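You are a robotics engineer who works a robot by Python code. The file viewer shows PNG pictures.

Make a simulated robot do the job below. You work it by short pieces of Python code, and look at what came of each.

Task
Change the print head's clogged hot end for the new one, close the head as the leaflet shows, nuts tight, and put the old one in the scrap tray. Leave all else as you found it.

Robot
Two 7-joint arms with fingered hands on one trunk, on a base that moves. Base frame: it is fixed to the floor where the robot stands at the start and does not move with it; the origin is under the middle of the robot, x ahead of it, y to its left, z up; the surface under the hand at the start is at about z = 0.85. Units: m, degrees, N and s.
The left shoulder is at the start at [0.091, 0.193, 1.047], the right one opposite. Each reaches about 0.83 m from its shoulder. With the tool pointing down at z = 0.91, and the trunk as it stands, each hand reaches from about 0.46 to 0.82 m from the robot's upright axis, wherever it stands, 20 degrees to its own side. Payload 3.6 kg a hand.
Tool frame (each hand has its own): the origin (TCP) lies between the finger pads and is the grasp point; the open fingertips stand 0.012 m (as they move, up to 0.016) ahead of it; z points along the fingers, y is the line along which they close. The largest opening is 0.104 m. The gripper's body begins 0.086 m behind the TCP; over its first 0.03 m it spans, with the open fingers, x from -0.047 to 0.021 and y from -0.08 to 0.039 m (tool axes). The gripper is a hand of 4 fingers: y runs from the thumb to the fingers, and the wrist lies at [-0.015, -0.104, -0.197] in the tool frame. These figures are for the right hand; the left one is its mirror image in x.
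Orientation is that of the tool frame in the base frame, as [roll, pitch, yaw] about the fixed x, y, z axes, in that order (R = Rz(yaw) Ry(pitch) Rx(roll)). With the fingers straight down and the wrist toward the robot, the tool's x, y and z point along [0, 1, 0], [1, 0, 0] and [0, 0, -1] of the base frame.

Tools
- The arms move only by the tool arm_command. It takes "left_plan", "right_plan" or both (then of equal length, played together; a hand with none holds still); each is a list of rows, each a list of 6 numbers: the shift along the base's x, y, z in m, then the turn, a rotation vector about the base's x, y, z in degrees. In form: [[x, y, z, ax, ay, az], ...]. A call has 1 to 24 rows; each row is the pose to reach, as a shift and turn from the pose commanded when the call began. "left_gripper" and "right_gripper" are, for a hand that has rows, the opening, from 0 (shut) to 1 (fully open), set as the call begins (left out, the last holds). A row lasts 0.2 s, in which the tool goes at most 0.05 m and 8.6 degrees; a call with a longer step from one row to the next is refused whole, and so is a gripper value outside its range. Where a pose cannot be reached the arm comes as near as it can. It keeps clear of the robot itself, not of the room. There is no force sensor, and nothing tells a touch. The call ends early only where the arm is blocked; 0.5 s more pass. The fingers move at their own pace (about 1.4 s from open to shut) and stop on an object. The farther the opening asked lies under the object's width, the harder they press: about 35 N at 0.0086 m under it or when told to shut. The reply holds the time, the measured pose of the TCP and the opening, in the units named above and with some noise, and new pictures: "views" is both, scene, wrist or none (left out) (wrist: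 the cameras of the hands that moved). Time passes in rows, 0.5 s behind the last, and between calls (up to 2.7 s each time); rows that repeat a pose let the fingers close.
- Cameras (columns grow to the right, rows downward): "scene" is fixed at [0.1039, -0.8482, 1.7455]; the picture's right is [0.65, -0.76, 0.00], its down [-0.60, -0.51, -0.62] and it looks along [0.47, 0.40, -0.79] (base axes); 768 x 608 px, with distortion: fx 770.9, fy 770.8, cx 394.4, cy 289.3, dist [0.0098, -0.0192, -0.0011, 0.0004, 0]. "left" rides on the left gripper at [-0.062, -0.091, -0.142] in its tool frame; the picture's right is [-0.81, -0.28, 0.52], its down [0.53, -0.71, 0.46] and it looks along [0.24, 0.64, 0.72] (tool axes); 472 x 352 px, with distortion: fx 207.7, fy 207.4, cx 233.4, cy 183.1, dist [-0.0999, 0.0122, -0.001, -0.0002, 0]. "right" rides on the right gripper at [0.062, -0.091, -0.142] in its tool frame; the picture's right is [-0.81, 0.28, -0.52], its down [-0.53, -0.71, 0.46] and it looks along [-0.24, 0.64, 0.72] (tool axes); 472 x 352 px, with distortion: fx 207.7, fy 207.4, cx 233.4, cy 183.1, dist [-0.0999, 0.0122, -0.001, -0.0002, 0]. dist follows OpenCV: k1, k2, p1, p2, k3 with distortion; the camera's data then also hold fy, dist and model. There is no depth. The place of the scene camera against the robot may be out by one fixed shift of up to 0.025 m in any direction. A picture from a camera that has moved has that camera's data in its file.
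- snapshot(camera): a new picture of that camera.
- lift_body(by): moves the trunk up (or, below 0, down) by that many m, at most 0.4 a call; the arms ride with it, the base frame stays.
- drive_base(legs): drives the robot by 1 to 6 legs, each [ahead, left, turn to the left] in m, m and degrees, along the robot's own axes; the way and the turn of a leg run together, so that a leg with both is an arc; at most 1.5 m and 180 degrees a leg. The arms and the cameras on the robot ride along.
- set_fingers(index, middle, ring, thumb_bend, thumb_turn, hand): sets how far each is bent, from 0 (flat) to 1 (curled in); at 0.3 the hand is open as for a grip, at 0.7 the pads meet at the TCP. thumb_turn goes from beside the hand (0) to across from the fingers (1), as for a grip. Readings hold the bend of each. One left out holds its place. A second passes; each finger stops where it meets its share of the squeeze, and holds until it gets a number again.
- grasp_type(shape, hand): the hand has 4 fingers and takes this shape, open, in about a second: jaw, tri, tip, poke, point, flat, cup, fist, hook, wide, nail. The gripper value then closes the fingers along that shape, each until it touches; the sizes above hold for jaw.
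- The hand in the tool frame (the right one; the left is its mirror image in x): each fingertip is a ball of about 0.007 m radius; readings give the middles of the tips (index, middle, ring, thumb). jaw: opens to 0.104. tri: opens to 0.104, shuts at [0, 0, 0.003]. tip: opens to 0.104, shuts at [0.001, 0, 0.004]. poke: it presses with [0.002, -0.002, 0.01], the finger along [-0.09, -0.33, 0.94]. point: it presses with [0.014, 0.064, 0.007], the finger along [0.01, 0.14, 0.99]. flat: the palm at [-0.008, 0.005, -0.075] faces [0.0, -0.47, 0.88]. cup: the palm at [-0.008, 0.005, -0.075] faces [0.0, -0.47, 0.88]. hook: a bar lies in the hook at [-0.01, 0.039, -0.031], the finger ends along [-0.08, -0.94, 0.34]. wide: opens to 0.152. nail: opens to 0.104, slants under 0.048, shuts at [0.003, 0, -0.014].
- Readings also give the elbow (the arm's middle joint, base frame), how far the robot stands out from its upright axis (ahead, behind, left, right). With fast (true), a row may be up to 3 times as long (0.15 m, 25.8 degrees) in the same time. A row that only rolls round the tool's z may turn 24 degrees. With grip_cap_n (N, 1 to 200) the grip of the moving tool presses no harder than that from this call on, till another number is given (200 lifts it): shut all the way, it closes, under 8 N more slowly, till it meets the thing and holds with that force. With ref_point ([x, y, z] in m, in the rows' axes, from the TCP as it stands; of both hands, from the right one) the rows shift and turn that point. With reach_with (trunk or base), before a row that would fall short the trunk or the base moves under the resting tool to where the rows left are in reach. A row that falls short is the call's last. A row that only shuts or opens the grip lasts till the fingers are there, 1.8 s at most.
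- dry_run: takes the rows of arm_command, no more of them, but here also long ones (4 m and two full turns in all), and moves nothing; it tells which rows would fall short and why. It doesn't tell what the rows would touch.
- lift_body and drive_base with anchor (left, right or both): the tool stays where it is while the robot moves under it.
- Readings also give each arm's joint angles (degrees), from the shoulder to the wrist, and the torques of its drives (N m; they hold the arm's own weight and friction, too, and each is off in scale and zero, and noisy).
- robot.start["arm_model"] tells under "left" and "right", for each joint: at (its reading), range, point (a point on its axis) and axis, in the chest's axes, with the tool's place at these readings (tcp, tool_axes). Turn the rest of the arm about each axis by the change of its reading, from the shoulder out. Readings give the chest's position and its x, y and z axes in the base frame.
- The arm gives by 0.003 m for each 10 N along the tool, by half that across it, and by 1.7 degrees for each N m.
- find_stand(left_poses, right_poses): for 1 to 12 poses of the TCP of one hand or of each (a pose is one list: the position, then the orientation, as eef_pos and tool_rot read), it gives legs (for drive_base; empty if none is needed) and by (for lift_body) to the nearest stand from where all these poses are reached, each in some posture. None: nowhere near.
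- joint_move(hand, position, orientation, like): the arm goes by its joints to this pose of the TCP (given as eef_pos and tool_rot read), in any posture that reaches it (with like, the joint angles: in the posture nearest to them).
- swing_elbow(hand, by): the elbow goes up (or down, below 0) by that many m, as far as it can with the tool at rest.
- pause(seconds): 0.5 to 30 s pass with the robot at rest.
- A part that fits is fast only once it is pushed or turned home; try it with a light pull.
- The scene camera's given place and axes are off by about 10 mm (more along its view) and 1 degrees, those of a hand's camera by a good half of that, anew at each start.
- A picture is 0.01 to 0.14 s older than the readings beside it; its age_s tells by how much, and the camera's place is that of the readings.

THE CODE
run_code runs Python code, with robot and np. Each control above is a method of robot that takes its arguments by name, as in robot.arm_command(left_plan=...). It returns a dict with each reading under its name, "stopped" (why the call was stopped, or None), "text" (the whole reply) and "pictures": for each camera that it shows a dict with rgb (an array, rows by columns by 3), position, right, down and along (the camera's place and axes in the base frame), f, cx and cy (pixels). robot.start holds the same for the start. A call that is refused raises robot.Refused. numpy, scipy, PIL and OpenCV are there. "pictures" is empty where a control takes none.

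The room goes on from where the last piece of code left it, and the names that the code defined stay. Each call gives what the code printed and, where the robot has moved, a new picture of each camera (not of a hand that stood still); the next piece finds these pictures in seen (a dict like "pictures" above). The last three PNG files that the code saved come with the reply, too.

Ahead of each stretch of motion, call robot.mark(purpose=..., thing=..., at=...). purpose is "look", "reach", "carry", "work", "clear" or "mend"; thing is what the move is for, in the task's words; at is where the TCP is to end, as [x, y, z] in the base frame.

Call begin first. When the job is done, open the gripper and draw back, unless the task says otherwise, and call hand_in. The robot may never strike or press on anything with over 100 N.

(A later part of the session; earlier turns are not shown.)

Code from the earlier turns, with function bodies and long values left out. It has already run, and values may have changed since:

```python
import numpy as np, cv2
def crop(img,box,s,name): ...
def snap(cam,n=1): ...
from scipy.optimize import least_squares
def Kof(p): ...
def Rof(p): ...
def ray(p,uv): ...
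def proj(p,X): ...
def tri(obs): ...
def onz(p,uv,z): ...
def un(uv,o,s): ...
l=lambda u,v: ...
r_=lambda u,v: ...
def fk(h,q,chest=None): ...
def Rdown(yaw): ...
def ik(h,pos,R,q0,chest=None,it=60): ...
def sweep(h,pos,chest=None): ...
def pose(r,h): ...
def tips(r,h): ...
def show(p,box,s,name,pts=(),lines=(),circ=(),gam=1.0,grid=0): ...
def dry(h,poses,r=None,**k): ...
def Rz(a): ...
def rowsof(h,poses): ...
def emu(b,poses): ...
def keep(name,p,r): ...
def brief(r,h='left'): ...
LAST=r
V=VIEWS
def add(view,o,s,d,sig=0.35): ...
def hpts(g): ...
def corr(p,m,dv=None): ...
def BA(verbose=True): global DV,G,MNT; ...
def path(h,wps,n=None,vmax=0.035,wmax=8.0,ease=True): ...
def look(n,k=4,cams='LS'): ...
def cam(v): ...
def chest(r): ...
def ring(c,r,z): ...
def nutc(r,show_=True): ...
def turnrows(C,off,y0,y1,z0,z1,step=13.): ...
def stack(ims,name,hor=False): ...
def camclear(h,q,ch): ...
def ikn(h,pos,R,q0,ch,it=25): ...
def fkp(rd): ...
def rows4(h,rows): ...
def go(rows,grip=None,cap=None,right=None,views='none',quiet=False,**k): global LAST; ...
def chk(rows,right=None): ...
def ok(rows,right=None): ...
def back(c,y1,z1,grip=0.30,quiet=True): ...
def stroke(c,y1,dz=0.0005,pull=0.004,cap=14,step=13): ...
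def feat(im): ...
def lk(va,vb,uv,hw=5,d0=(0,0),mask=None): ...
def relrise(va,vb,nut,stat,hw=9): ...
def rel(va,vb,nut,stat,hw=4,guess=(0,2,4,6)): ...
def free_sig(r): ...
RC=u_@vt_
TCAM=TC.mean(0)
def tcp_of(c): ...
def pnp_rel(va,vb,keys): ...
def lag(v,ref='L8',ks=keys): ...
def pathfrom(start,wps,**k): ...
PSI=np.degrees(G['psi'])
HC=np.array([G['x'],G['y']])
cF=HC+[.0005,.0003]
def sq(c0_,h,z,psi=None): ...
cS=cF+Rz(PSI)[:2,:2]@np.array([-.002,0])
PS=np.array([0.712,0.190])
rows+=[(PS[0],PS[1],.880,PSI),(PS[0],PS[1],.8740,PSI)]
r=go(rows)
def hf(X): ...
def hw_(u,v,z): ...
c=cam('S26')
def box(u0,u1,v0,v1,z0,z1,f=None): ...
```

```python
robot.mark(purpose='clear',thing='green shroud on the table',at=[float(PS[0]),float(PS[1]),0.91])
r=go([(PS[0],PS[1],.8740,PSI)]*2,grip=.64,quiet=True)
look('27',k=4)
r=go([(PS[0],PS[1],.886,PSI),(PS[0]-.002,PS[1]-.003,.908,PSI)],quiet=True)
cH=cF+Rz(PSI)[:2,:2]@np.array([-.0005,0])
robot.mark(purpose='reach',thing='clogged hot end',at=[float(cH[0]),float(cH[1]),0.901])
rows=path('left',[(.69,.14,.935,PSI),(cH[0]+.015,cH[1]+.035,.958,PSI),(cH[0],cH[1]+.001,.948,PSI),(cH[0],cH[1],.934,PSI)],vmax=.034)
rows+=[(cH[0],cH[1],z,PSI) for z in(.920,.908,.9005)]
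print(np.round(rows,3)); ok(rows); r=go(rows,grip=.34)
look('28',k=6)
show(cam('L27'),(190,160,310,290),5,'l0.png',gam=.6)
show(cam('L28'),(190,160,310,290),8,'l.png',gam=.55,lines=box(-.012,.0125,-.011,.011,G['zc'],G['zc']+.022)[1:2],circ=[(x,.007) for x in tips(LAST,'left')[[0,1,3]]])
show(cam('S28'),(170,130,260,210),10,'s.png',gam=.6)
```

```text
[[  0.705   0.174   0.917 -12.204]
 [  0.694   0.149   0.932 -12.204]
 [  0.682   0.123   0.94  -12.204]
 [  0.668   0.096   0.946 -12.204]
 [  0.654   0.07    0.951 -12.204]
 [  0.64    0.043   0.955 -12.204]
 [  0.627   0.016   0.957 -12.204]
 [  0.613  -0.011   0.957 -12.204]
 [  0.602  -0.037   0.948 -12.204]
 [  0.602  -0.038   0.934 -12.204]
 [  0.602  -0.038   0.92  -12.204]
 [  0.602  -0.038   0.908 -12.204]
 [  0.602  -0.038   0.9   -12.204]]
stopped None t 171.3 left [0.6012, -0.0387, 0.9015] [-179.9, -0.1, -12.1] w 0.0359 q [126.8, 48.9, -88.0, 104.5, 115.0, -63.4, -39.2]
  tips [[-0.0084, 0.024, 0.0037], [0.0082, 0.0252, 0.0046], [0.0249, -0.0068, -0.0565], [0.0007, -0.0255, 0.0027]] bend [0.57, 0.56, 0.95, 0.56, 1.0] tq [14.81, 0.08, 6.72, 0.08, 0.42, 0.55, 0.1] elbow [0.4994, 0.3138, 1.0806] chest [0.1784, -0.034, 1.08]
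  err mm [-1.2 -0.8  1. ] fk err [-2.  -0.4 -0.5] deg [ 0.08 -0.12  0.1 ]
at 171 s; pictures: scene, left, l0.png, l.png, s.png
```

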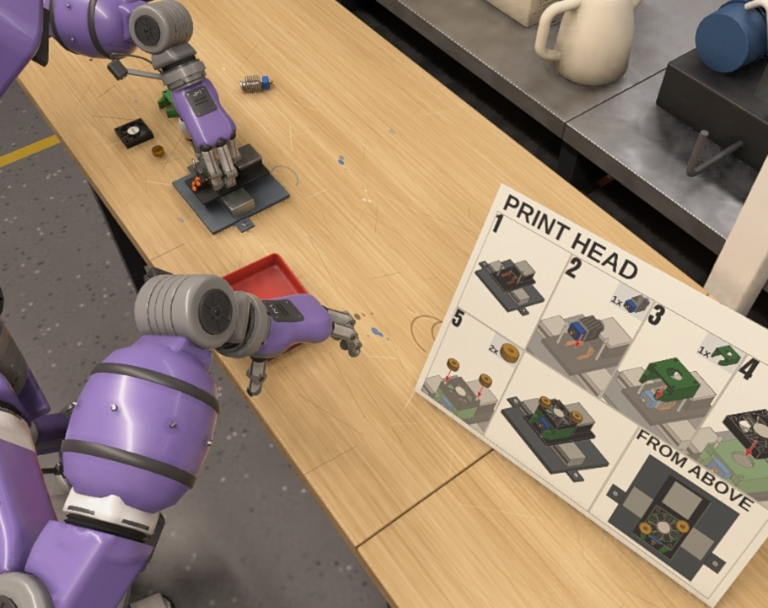

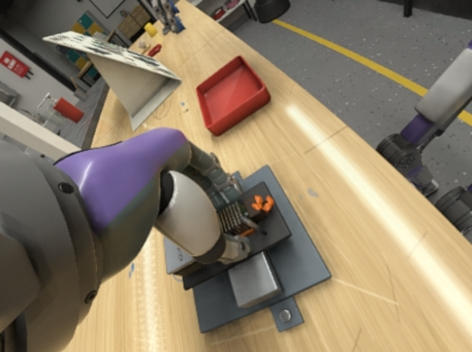

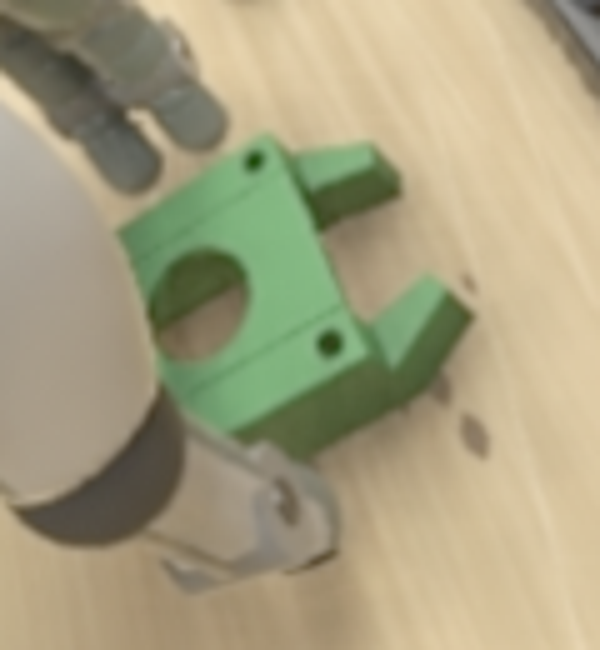

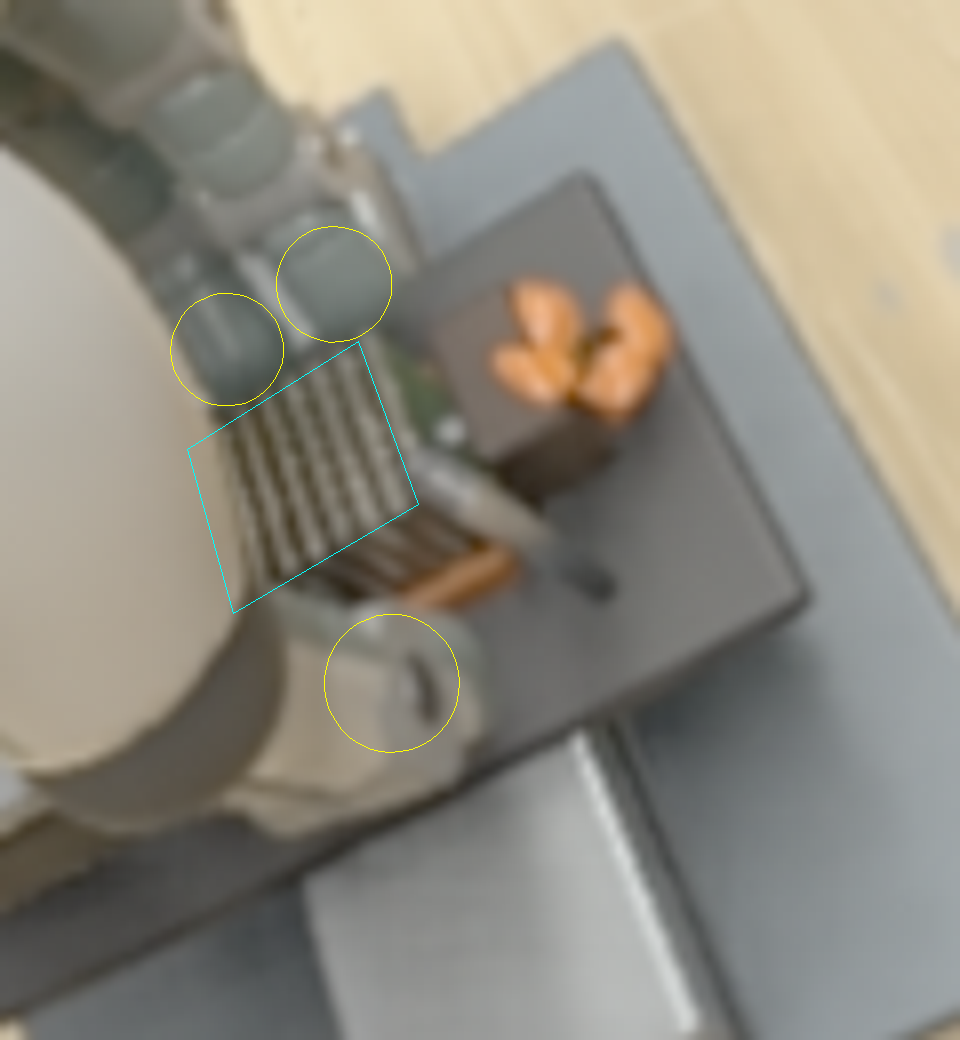

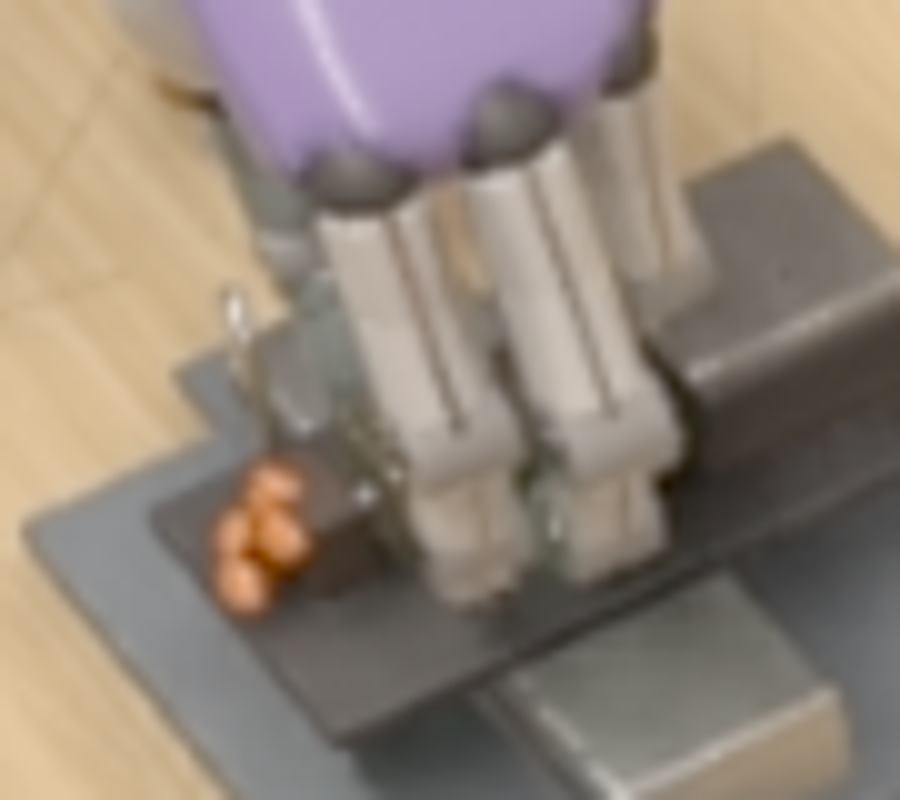

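```python
r=go([(cH[0],cH[1],.9003,PSI)]*5,grip=0,cap=10)
look('29',k=8)
robot.mark(purpose='carry',thing='clogged hot end to the scrap tray',at=[0.495,-0.27,0.875])
if r['left_grip_width']>.012:
    r=go([(cH[0],cH[1],z,PSI) for z in(.904,.911,.921,.934,.947,.956)])
    look('30',k=8)
    stack([show(cam(v),(200,165,300,265),7,None,gam=.55) for v in('L29','L30')],'l.png',True)
    stack([show(cam(v),(170,115,260,205),8,None,gam=.6) for v in('S29','S30')],'s.png',True)
c=cam('S0'); print('tray rim',[onz(c,u,0.88) for u in[(211,285),(274,252),(329,322),(263,362)]])
show(cam('L28'),(185,45,285,145),9,'t.png',gam=.8)
```

```text
stopped None t 173.2 left [0.6011, -0.0389, 0.9019] [-179.9, -0.2, -12.1] w 0.0201 q [126.8, 48.9, -87.9, 104.5, 114.9, -63.4, -39.2]
  tips [[-0.0091, 0.0163, 0.0046], [0.0076, 0.0165, 0.0027], [0.0257, -0.0073, -0.0629], [-0.0011, -0.0165, 0.0014]] bend [0.63, 0.64, 1.0, 0.62, 1.0] tq [14.69, -0.18, 6.44, -0.21, 0.46, 0.57, 0.09] elbow [0.4994, 0.3138, 1.0806] chest [0.1783, -0.0341, 1.0799]
  err mm [-1.3 -1.   1.6] fk err [-1.7 -0.6  0.2] deg [ 0.06 -0.22  0.1 ]
stopped None t 174.8 left [0.6016, -0.0368, 0.9572] [-179.9, -0.2, -12.1] w 0.0201 q [131.3, 47.9, -83.6, 102.4, 118.5, -69.8, -36.8]
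  tips [[-0.0091, 0.0163, 0.0046], [0.0076, 0.0165, 0.0027], [0.0247, -0.0054, -0.0653], [-0.0011, -0.0165, 0.0014]] bend [0.63, 0.64, 1.0, 0.62, 1.0] tq [15.08, -0.95, 6.23, -1.12, 0.53, 0.52, 0.08] elbow [0.5017, 0.3117, 1.0972] chest [0.1783, -0.034, 1.0799]
  err mm [-0.8  1.1  1.2] fk err [-1.1  0.2  1.2] deg [ 0.06 -0.22  0.1 ]
tray rim [array([ 0.4606, -0.1914,  0.88  ]), array([ 0.5611, -0.2132,  0.88  ]), array([ 0.5225, -0.3612,  0.88  ]), array([ 0.42  , -0.3412,  0.88  ])]
at 175 s; pictures: scene, left, l.png, s.png, t.png
```

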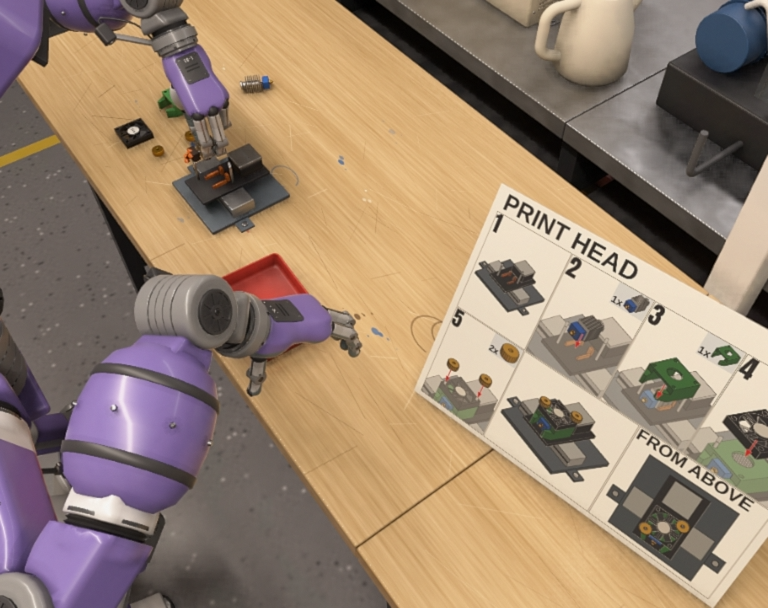

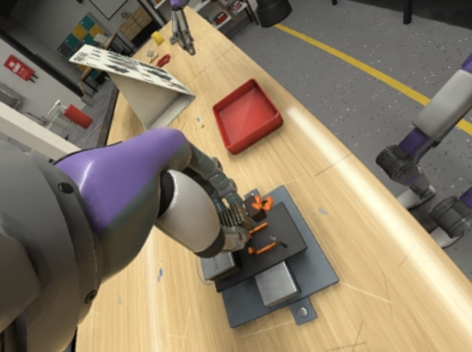

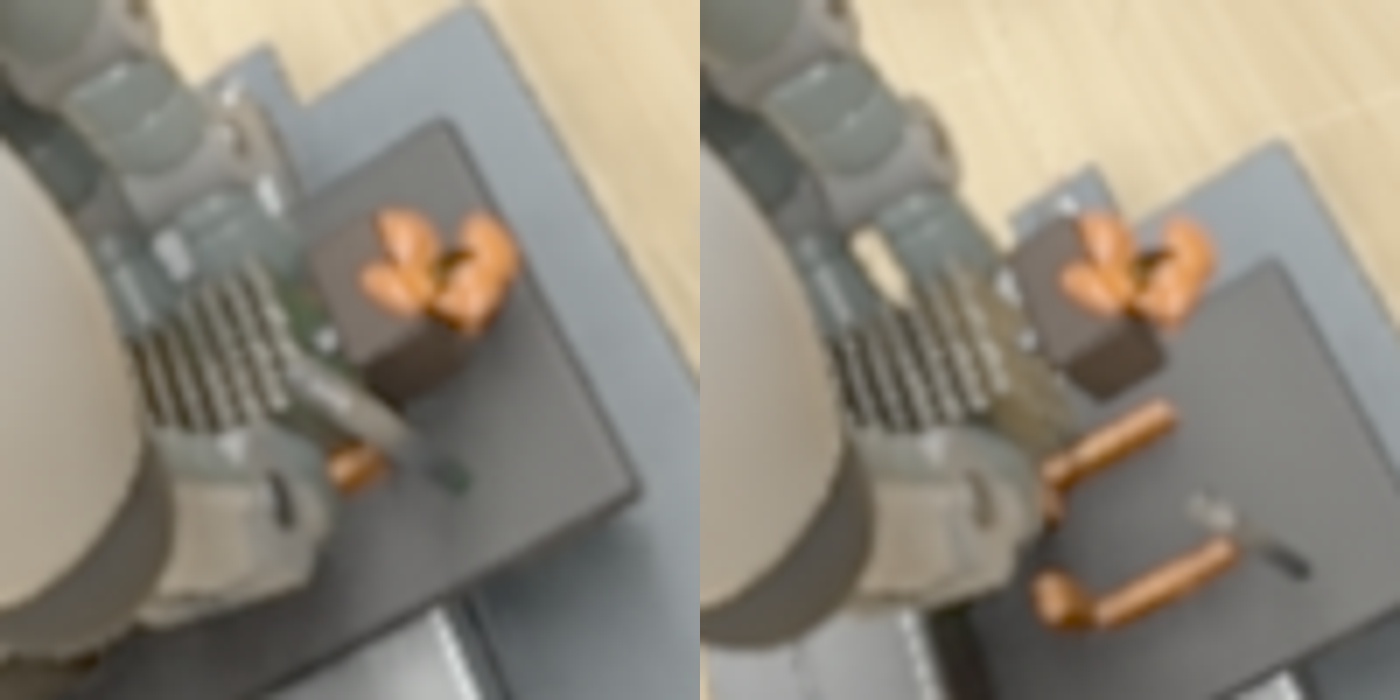

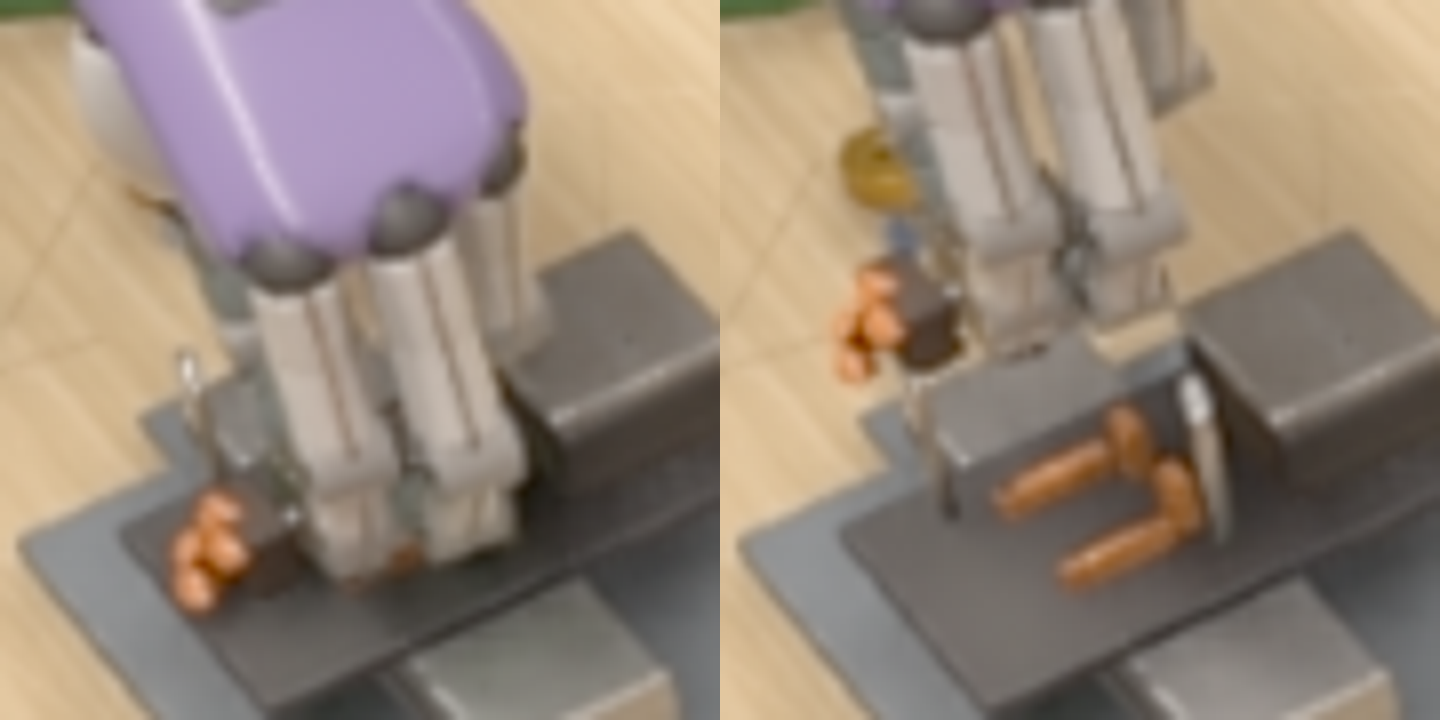

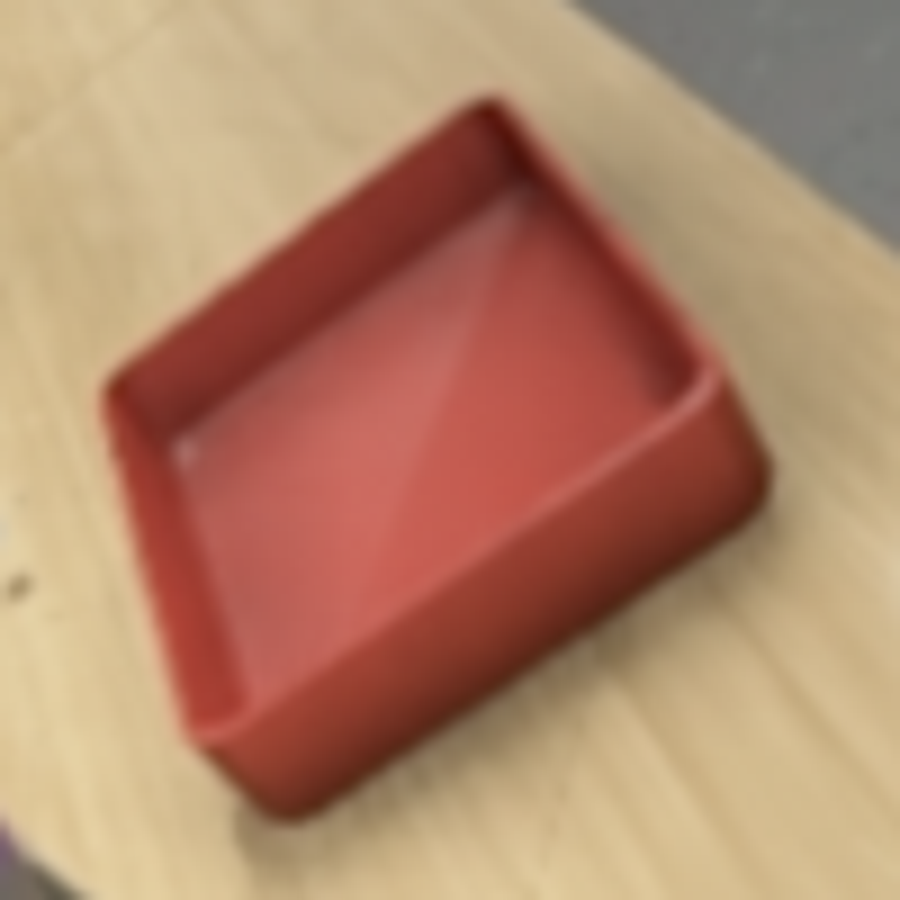

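```python
for a,b in zip([(716,358),(190,742),(100,392),(492,92)],[(211,285),(274,252),(329,322),(263,362)]): print(tri([(cam('L28'),un(a,(185,45),9)),(cam('S0'),b)]))
PT=np.array([0.502,-0.268])
rows=path('left',[(cH[0]-.008,cH[1]-.025,.960,PSI),(.54,-.19,.945,PSI),(PT[0]+.002,PT[1]+.006,.92,PSI),(PT[0],PT[1],.895,PSI)],vmax=.036)
rows+=[(PT[0],PT[1],.880,PSI),(PT[0],PT[1],.8725,PSI)]
print(np.round(rows,3)); ok(rows); r=go(rows)
look('31',k=4,cams='LR')
```

```text
(array([ 0.4607, -0.1894,  0.8778]), [np.float64(0.8), np.float64(0.8)])
(array([ 0.5624, -0.2121,  0.8786]), [np.float64(0.5), np.float64(0.5)])
(array([ 0.5255, -0.3572,  0.8729]), [np.float64(0.4), np.float64(0.4)])
(array([ 0.4217, -0.3351,  0.8706]), [np.float64(1.8), np.float64(1.8)])
[[  0.597  -0.056   0.96  -12.204]
 [  0.585  -0.088   0.959 -12.204]
 [  0.572  -0.12    0.956 -12.204]
 [  0.558  -0.152   0.952 -12.204]
 [  0.543  -0.183   0.946 -12.204]
 [  0.528  -0.214   0.94  -12.204]
 [  0.513  -0.243   0.932 -12.204]
 [  0.503  -0.266   0.91  -12.204]
 [  0.502  -0.268   0.895 -12.204]
 [  0.502  -0.268   0.88  -12.204]
 [  0.502  -0.268   0.872 -12.204]]
stopped None t 177.5 left [0.5024, -0.2688, 0.8729] [-179.9, -0.1, -12.1] w 0.0193 q [129.5, 11.2, -95.3, 96.9, 98.3, -48.3, -6.5]
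  tips [[-0.0066, 0.0149, 0.0036], [0.0081, 0.0153, 0.0029], [0.0255, -0.004, -0.0663], [-0.0001, -0.0164, 0.0035]] bend [0.64, 0.64, 1.0, 0.62, 1.0] tq [15.42, 0.63, 6.71, -0.05, 0.1, 0.82, 0.14] elbow [0.5486, 0.1193, 1.093] chest [0.1794, -0.0339, 1.0783]
  err mm [ 0.4 -0.8  0.4] fk err [ 0.5 -1.4 -0.1] deg [ 0.08 -0.12  0.1 ]
at 177 s; pictures: scene, left
```

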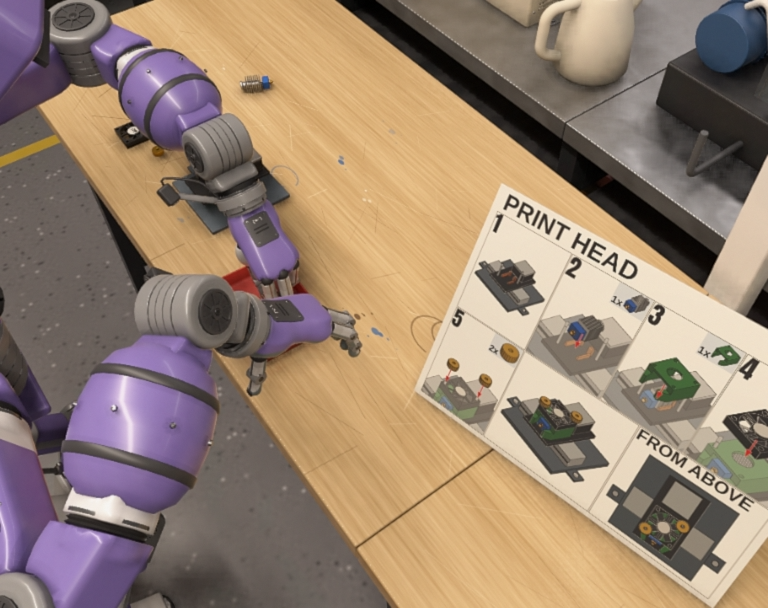

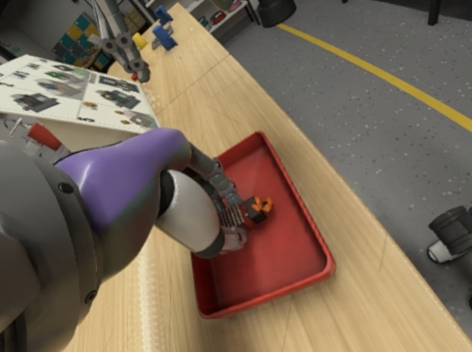

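```python
show(V['R31'],(0,60,180,230),6,'r.png',gam=.8)
s26=lambda u:(cam('S26'),un(u,(235,65),20)); l4=lambda u:(cam('L4'),un(u,(315,45),12))
for nm,a,b in[('tip',(762,328),(580,215)),('b1',(545,222),(400,176)),('b2',(660,217),(492,143)),('b3',(672,350),(520,225)),('b4',(555,357),(425,262)),('b5',(580,482),(440,355)),('b6',(698,475),(535,318)),('f1',(200,225),(148,235)),('f2',(482,200),(360,160)),('f3',(255,555),(200,460)),('f4',(555,535),(430,395))]:
    print(nm,*tri([s26(a),l4(b)]))
# old block in the seat
c=cam('L29')
for z in(.899,.901): print(z,[hf(onz(c,un(u,(200,165),7),z))[:2] for u in[(310,250),(362,362),(425,325)]])
```

```text
tip [0.8652 0.1162 0.8503] [np.float64(0.8), np.float64(0.8)]
b1 [0.8709 0.153  0.8419] [np.float64(0.4), np.float64(0.4)]
b2 [0.8686 0.1329 0.8535] [np.float64(0.1), np.float64(0.1)]
b3 [0.851  0.1117 0.8591] [np.float64(0.3), np.float64(0.3)]
b4 [0.8491 0.1265 0.8515] [np.float64(0.4), np.float64(0.4)]
b5 [0.8472 0.1238 0.8395] [np.float64(0.8), np.float64(0.8)]
b6 [0.8522 0.1122 0.8443] [np.float64(0.1), np.float64(0.1)]
f1 [0.8649 0.2003 0.8231] [np.float64(1.0), np.float64(1.0)]
f2 [0.8586 0.1461 0.8546] [np.float64(0.0), np.float64(0.0)]
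f3 [0.7943 0.1044 0.8714] [np.float64(1.3), np.float64(1.3)]
f4 [0.8355 0.1135 0.8455] [np.float64(0.7), np.float64(0.7)]
0.899 [array([-0.0195, -0.0111]), array([-0.0202,  0.0073]), array([-0.0293,  0.0074])]
0.901 [array([-0.0201, -0.0097]), array([-0.0208,  0.0085]), array([-0.0298,  0.0086])]
at 177 s; pictures: r.png
```

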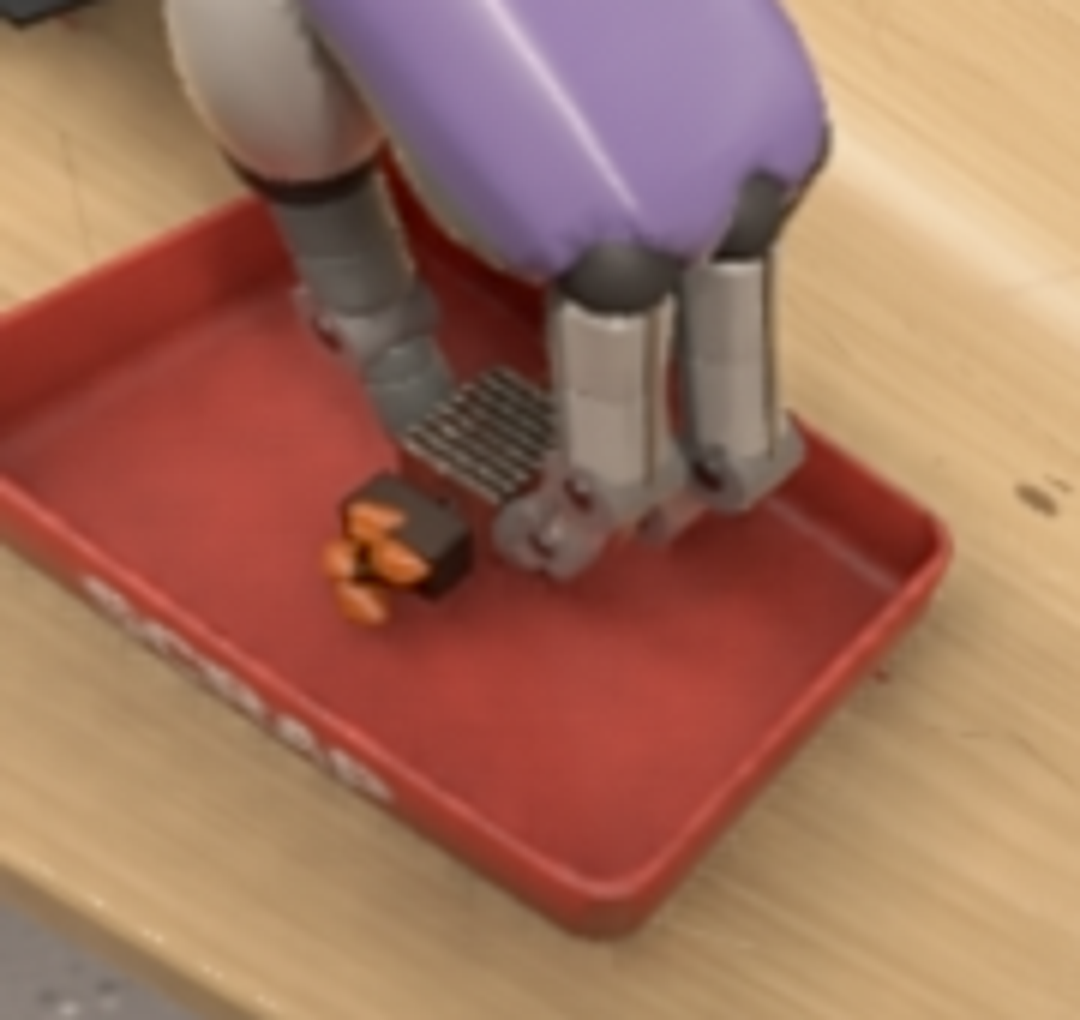

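```python
l8=lambda u:(cam('L8'),un(u,(205,78),12))
MP={'tip':(-.037,0,0),'b1':(-.019,-.009,.008),'b2':(-.029,-.009,.008),'b3':(-.029,.009,.008),'b4':(-.019,.009,.008),'b5':(-.019,.009,-.008),'b6':(-.029,.009,-.008),'f1':(.0125,-.011,.011),'f2':(-.0125,-.011,.011),'f3':(.0125,.011,-.011),'f4':(-.0125,.011,-.011)}
ob=[('tip',(762,328),(580,215)),('b1',(545,222),(400,176)),('b2',(660,217),(492,143)),('b3',(672,350),(520,225)),('b4',(555,357),(425,262)),('b5',(580,482),(440,355)),('b6',(698,475),(535,318)),('f1',(200,225),(148,235)),('f2',(482,200),(360,160)),('f3',(255,555),(200,460)),('f4',(555,535),(430,395))]
for nm,a,b in ob: print(nm,onz(*s26(a),.861+MP[nm][2])[:2],onz(*l4(b),.861+MP[nm][2])[:2])
def fitnew(sel):
    def f(x):
        out=[]
        for nm,a,b in ob:
            X=np.array([x[0],x[1],.861])+Rz(x[2])@np.array(MP[nm])
            for k,(c,uv) in enumerate((s26(a),l4(b))):
                if k in sel: out+=list(proj(c,X)[0]-uv)
        return np.array(out)
    s=least_squares(f,[.83,.13,135]); return s.x,np.sqrt(np.mean(s.fun**2))
print(fitnew([0]),fitnew([1]),fitnew([0,1]))
NX=fitnew([0,1])[0]
def hemodel(c3,yaw,R=None):
    R=Rz(yaw) if R is None else R
    f=lambda u,v,z:np.array(c3)+R@np.array([u,v,z])
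    return box(-.0125,.0125,-.011,.011,-.011,.011,f)+box(-.029,-.019,-.009,.009,-.008,.008,f)+[np.array([f(-.037,0,0),f(.024,0,0)])]
stack([show(cam(v),b,11,None,gam=.7,lines=hemodel([NX[0],NX[1],.861],NX[2])) for v,b in(('L8',(205,78,260,133)),('L4',(315,45,370,100)))],'l.png',True)
```

```text
tip [0.8567 0.1054] [0.8536 0.1047]
b1 [0.8478 0.1231] [0.8436 0.1225]
b2 [0.8551 0.1157] [0.8525 0.1161]
b3 [0.8423 0.1005] [0.8416 0.102 ]
b4 [0.8347 0.1077] [0.8322 0.1078]
b5 [0.837 0.11 ] [0.8343 0.1099]
b6 [0.8447 0.1027] [0.8442 0.104 ]
f1 [0.8245 0.143 ] [0.8206 0.1419]
f2 [0.8437 0.1264] [0.8413 0.1263]
f3 [0.8128 0.1278] [0.8093 0.1268]
f4 [0.8327 0.1093] [0.8307 0.1086]
(array([  0.8275,   0.1272, 140.9502]), np.float64(0.5318122060813018)) (array([  0.8245,   0.1267, 143.3887]), np.float64(0.7756367458452252)) (array([  0.8256,   0.127 , 142.4665]), np.float64(0.8355916888339453))
at 177 s; pictures: l.png
```

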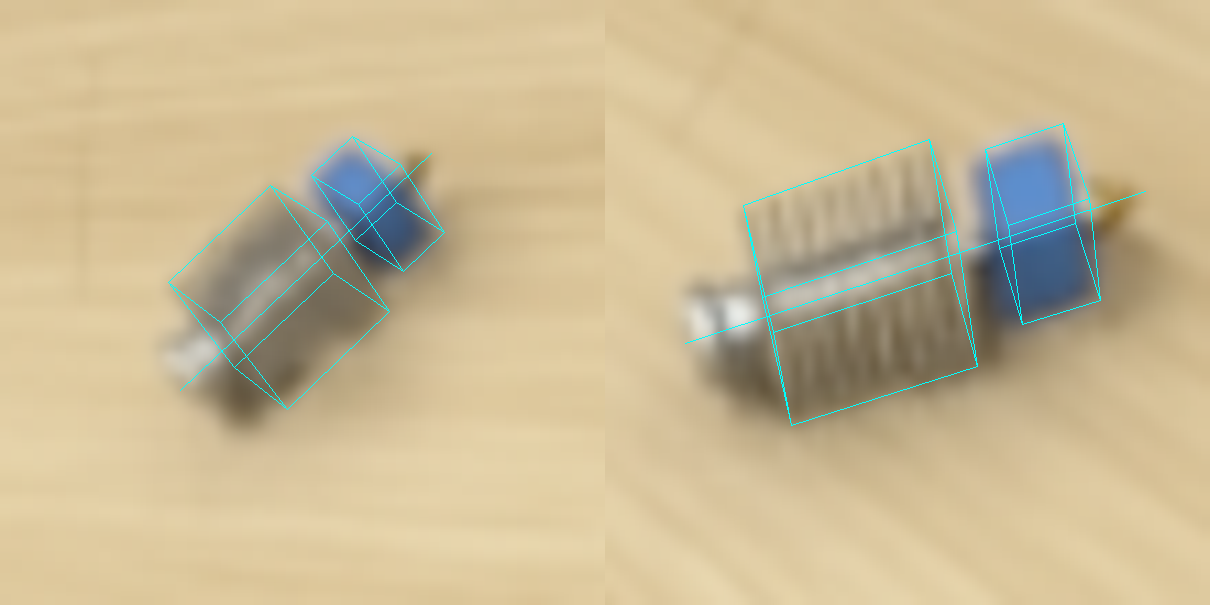

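```python
robot.mark(purpose='clear',thing='clogged hot end in the scrap tray',at=[float(PT[0]),float(PT[1]),0.905])
r=go([(PT[0],PT[1],.8720,PSI)]*2+[(PT[0],PT[1],.880,PSI),(PT[0]+.001,PT[1]+.002,.902,PSI+3)],grip=.38,quiet=True)
yN=142.5; cN=np.array([.8258,.127])+Rz(yN)[:2,:2]@np.array([-.001,0])+[.0008,.0003]
rows=path('left',[(.525,-.23,.945,5),(.63,-.08,.975,50),(.76,.07,.96,105),(cN[0]-.003,cN[1]-.003,.915,138),(cN[0],cN[1],.893,yN)],wmax=8.2)
print(len(rows)); ok(rows); print(chk([rows[-1],(cN[0],cN[1],.868,yN)]) if False else '')
robot.mark(purpose='reach',thing='new hot end',at=[float(cN[0]),float(cN[1]),0.869])
r=go(rows)
look('32',k=6,cams='LSR')
show(cam('L32'),(195,165,315,285),8,'l.png',gam=.6,lines=hemodel([NX[0],NX[1],.861],NX[2]))
show(V['R32'],(0,60,180,230),4,'r.png',gam=.8)
```

```text
20

stopped None t 184.2 left [0.8269, 0.1259, 0.894] [-179.9, 0.0, 142.6] w 0.0397 q [140.1, 31.8, -115.1, 69.2, 72.1, -86.2, 102.0]
  tips [[-0.0088, 0.0264, 0.0036], [0.0086, 0.0273, 0.0038], [0.0253, -0.0068, -0.0555], [-0.0001, -0.0278, 0.0032]] bend [0.55, 0.55, 0.95, 0.55, 1.0] tq [17.86, -1.82, 4.58, -1.91, -0.6, 0.01, 0.09] elbow [0.5304, 0.2345, 1.1337] chest [0.178, -0.034, 1.0804]
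  err mm [-0.5 -0.8  1. ] fk err [-1.2 -0.3  0.4] deg [-0.08  0.06  0.1 ]
at 184 s; pictures: scene, left, l.png, r.png
```

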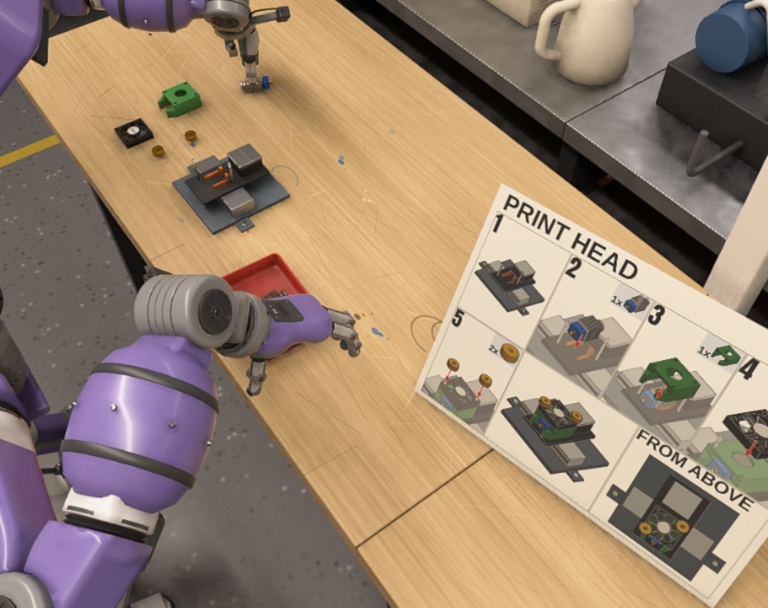

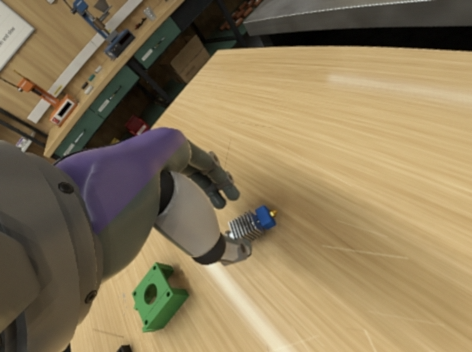

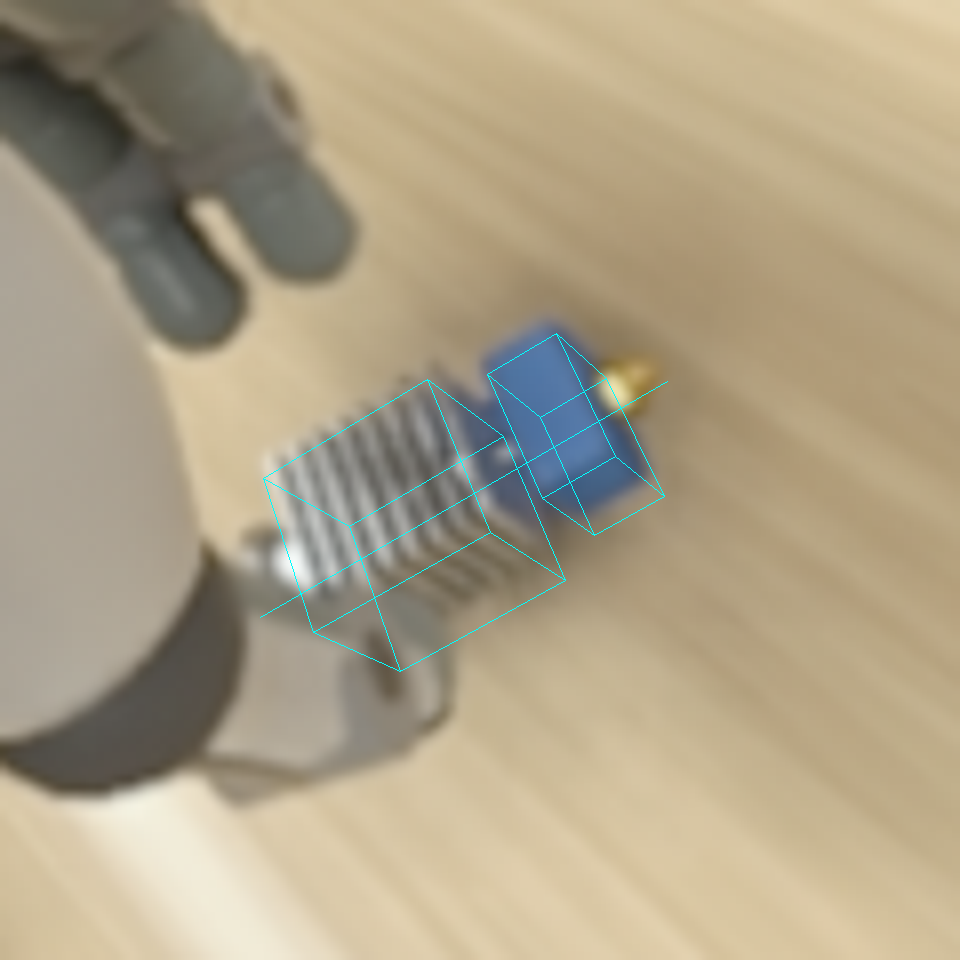

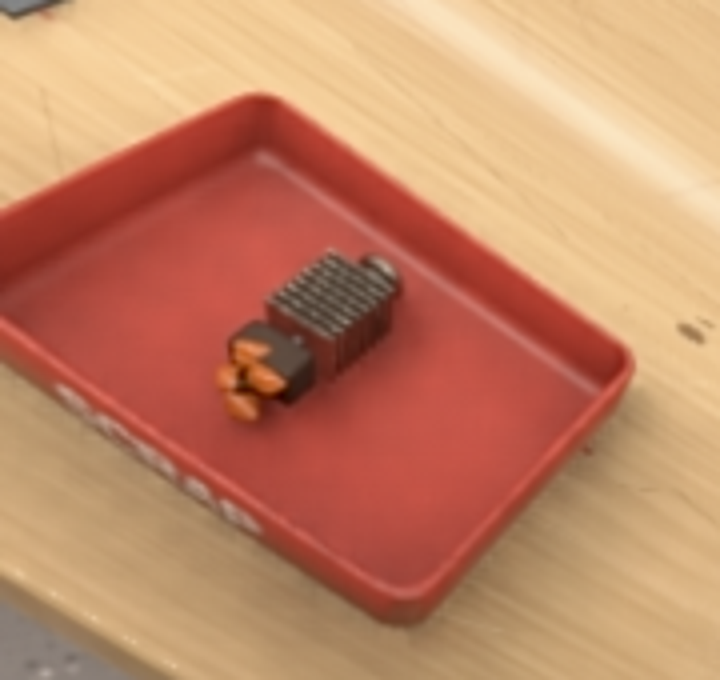

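```python
CN=corr(dict(V['L4'],position=TCAM,right=RC[:,0],down=RC[:,1],along=RC[:,2]),MNT['L'])   # camera in tool frame
def intool(uv,zt): return onz(CN,uv,zt)
z28=.9012; z32=.8938
o={k:intool(un(u,(190,160),8),z28-z)[:2] for k,u,z in[('b1',(430,325),.9005),('b4',(492,455),.9005),('b3',(570,412),.9005),('f2',(368,335),.9037),('fn',(425,505),.9037)]}
n={k:intool(un(u,(195,165),8),z32-z+.0318)[:2] for k,u,z in[('b1',(478,358),.9005),('b4',(537,480),.9005),('b3',(612,445),.9005),('f2',(432,368),.9037),('fn',(482,520),.9037),('b2',(552,315),.9005),('f1',(268,462),.9037),('tip',(655,365),.8928)]}
for k in n: print(k,n[k]*1000,o.get(k,np.zeros(2))*1000)
d=np.mean([n[k]-o[k] for k in o],0); print('shift tool',d*1000)
print('heading tip-fins',np.degrees(np.arctan2(*(n['f1']-n['f2'])[::-1])),np.degrees(np.arctan2(*(n['b1']-n['b2'])[::-1])),np.degrees(np.arctan2(*(n['b1']-n['b4']))))
```

```text
b1 [-17.3939  11.1561] [-17.9188  10.2842]
b4 [-17.9894  -7.3478] [-18.7659  -8.2754]
b3 [-27.8672  -8.3035] [-28.3931  -8.6664]
f2 [-12.3573  11.3856] [-11.7057  11.3817]
fn [-10.8712  -9.8872] [-10.8982 -11.1874]
b2 [-28.1677  10.9083] [0. 0.]
f1 [12.5872 12.0893] [0. 0.]
tip [-35.401    1.9484] [0. 0.]
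shift tool [0.2405 0.6933]
heading tip-fins 1.615716472137435 1.317766878934513 1.8434714662592904
at 184 s; pictures: none, as the robot has not moved
```

```python
cN=cN+(Rdown(yN)@np.r_[d,0])[:2]
r=go([(cN[0],cN[1],z,yN) for z in(.881,.872,.8686)])
look('33',k=4,cams='L')
r=go([(cN[0],cN[1],.8686,yN)]*5,grip=0,cap=10)
look('34',k=4,cams='L')
stack([show(cam(v),(200,165,300,265),7,None,gam=.55) for v in('L29','L34')],'l.png',True)
stack([show(cam(v),(200,165,300,265),7,None,gam=.55) for v in('L28','L33')],'l2.png',True)
```

```text
stopped None t 185.1 left [0.8259, 0.1267, 0.8701] [-179.9, 0.0, 142.4] w 0.0397 q [137.6, 32.0, -115.2, 69.6, 70.5, -84.6, 103.5]
  tips [[-0.0088, 0.0264, 0.0036], [0.0086, 0.0273, 0.0038], [0.0253, -0.0068, -0.0555], [-0.0001, -0.0278, 0.0032]] bend [0.55, 0.55, 0.95, 0.55, 1.0] tq [18.36, -0.89, 4.6, -1.43, -0.62, -0.02, 0.15] elbow [0.5335, 0.2343, 1.118] chest [0.178, -0.034, 1.0805]
  err mm [-1.7 -0.7  1.5] fk err [-1.7 -0.5  1. ] deg [-0.08  0.06 -0.1 ]
stopped None t 187.2 left [0.826, 0.1267, 0.8703] [-179.9, 0.0, 142.4] w 0.0161 q [137.6, 32.0, -115.2, 69.6, 70.5, -84.6, 103.5]
  tips [[-0.0084, 0.0155, 0.0036], [0.0098, 0.0147, 0.0038], [0.0252, -0.0062, -0.063], [0.0003, -0.0173, 0.0028]] bend [0.63, 0.64, 1.0, 0.64, 1.0] tq [18.21, -1.62, 4.59, -1.89, -0.5, -0.09, 0.1] elbow [0.5335, 0.2343, 1.118] chest [0.178, -0.034, 1.0805]
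  err mm [-1.6 -0.7  1.7] fk err [-1.7 -0.5  1. ] deg [-0.08  0.06 -0.1 ]
at 187 s; pictures: scene, left, l.png, l2.png
```

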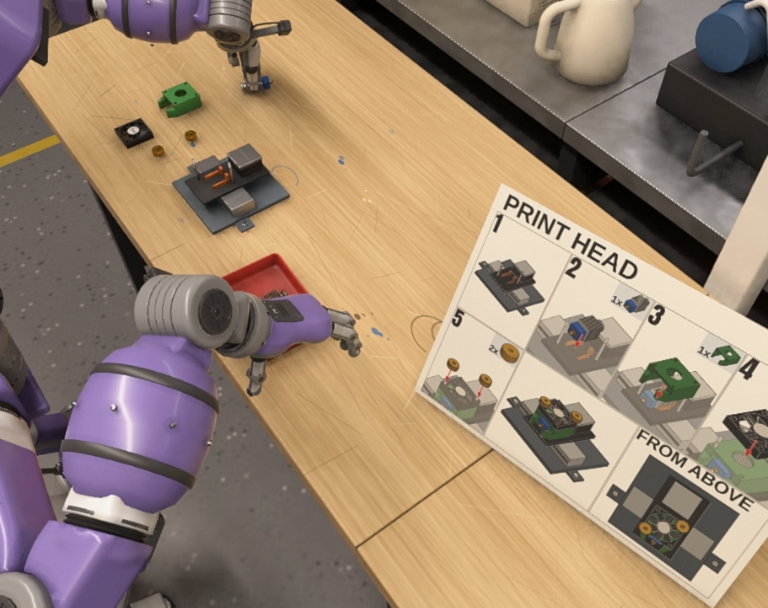

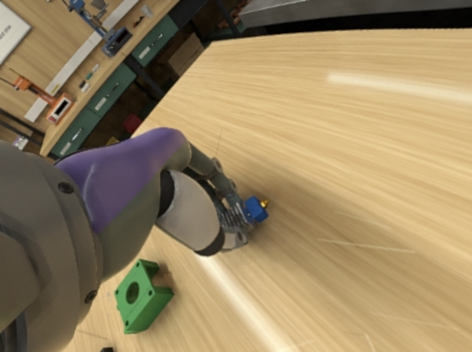

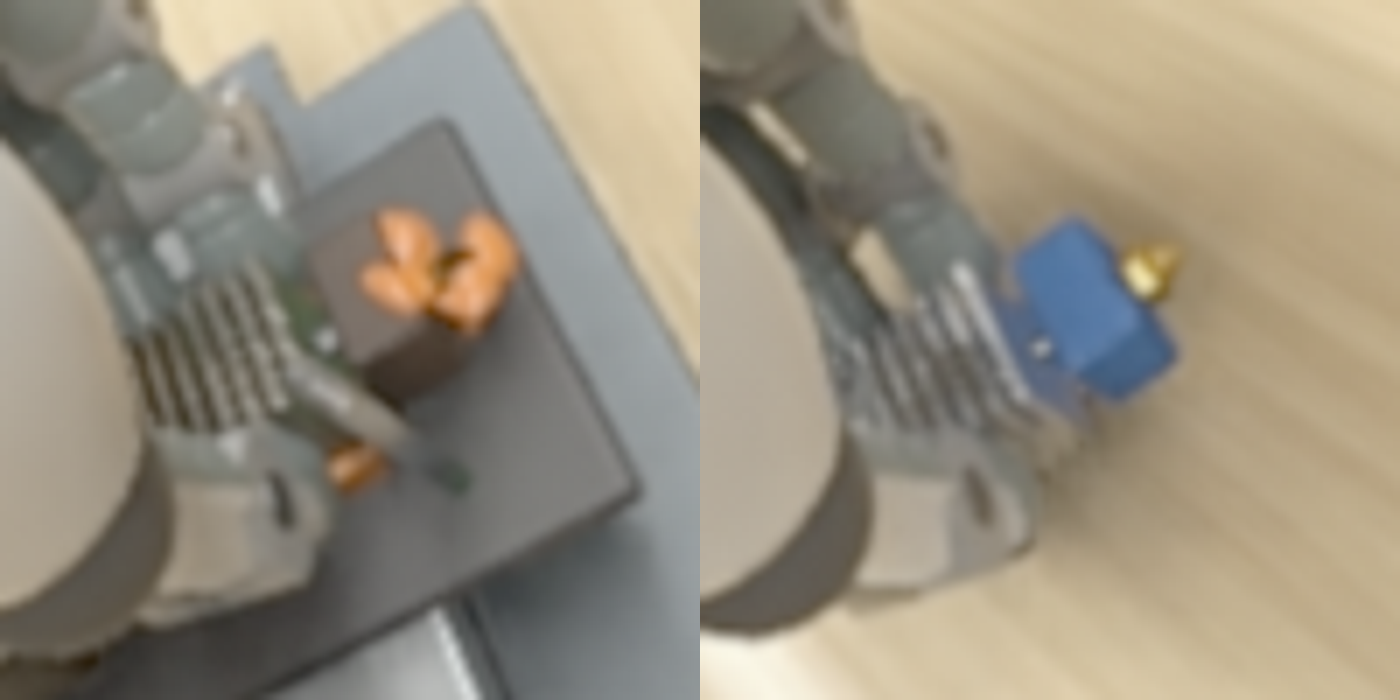

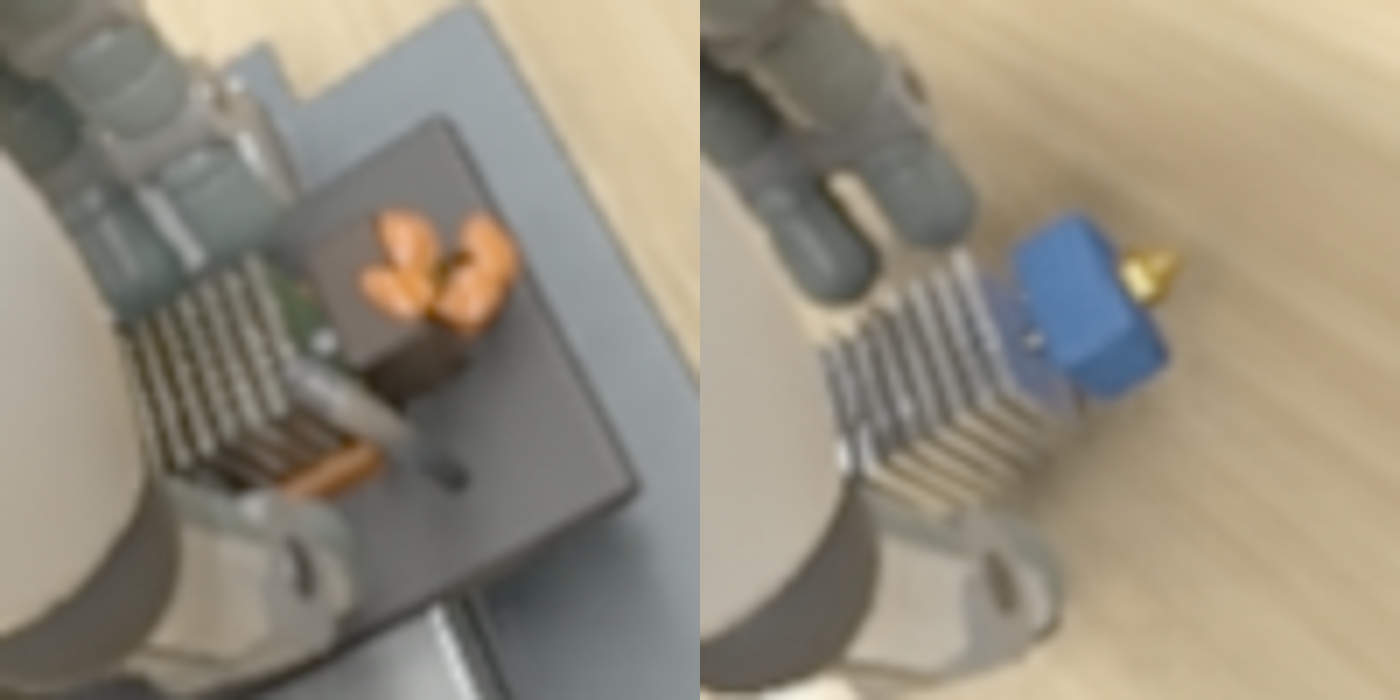

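```python
robot.mark(purpose='carry',thing='new hot end into the cradle',at=[float(cH[0]),float(cH[1]),0.901])
rows=[(cN[0],cN[1],.876,yN)]
rows+=pathfrom(rows[-1],[(cN[0]-.006,cN[1]-.004,.91,130),(.77,.075,.965,90),(.66,.0,.975,30),(cH[0]+.003,cH[1]+.002,.965,PSI+5),(cH[0],cH[1],.956,PSI)],wmax=8.2,ease=False)
print(len(rows)); ok(rows); r=go(rows)
look('35',k=8)
stack([show(cam(v),(200,165,300,265),7,None,gam=.55) for v in('L30','L35')],'l.png',True)
stack([show(cam(v),(170,115,260,205),8,None,gam=.6) for v in('S30','S35')],'s.png',True)
```

```text
20
stopped None t 191.7 left [0.6033, -0.0378, 0.9568] [179.6, -0.3, -12.4] w 0.0183 q [136.3, 48.2, -91.1, 102.4, 122.2, -65.8, -39.5]
  tips [[-0.0084, 0.0155, 0.0036], [0.0098, 0.0147, 0.0038], [0.0249, -0.0038, -0.0653], [0.0003, -0.0173, 0.0028]] bend [0.64, 0.64, 1.0, 0.62, 1.0] tq [14.43, -1.39, 6.17, -1.39, 0.45, 0.6, 0.14] elbow [0.498, 0.3124, 1.1197] chest [0.1789, -0.0336, 1.083]
  err mm [0.9 0.1 0.8] fk err [0.6 0.  1.5] deg [-0.45 -0.21 -0.2 ]
at 192 s; pictures: scene, left, l.png, s.png
```

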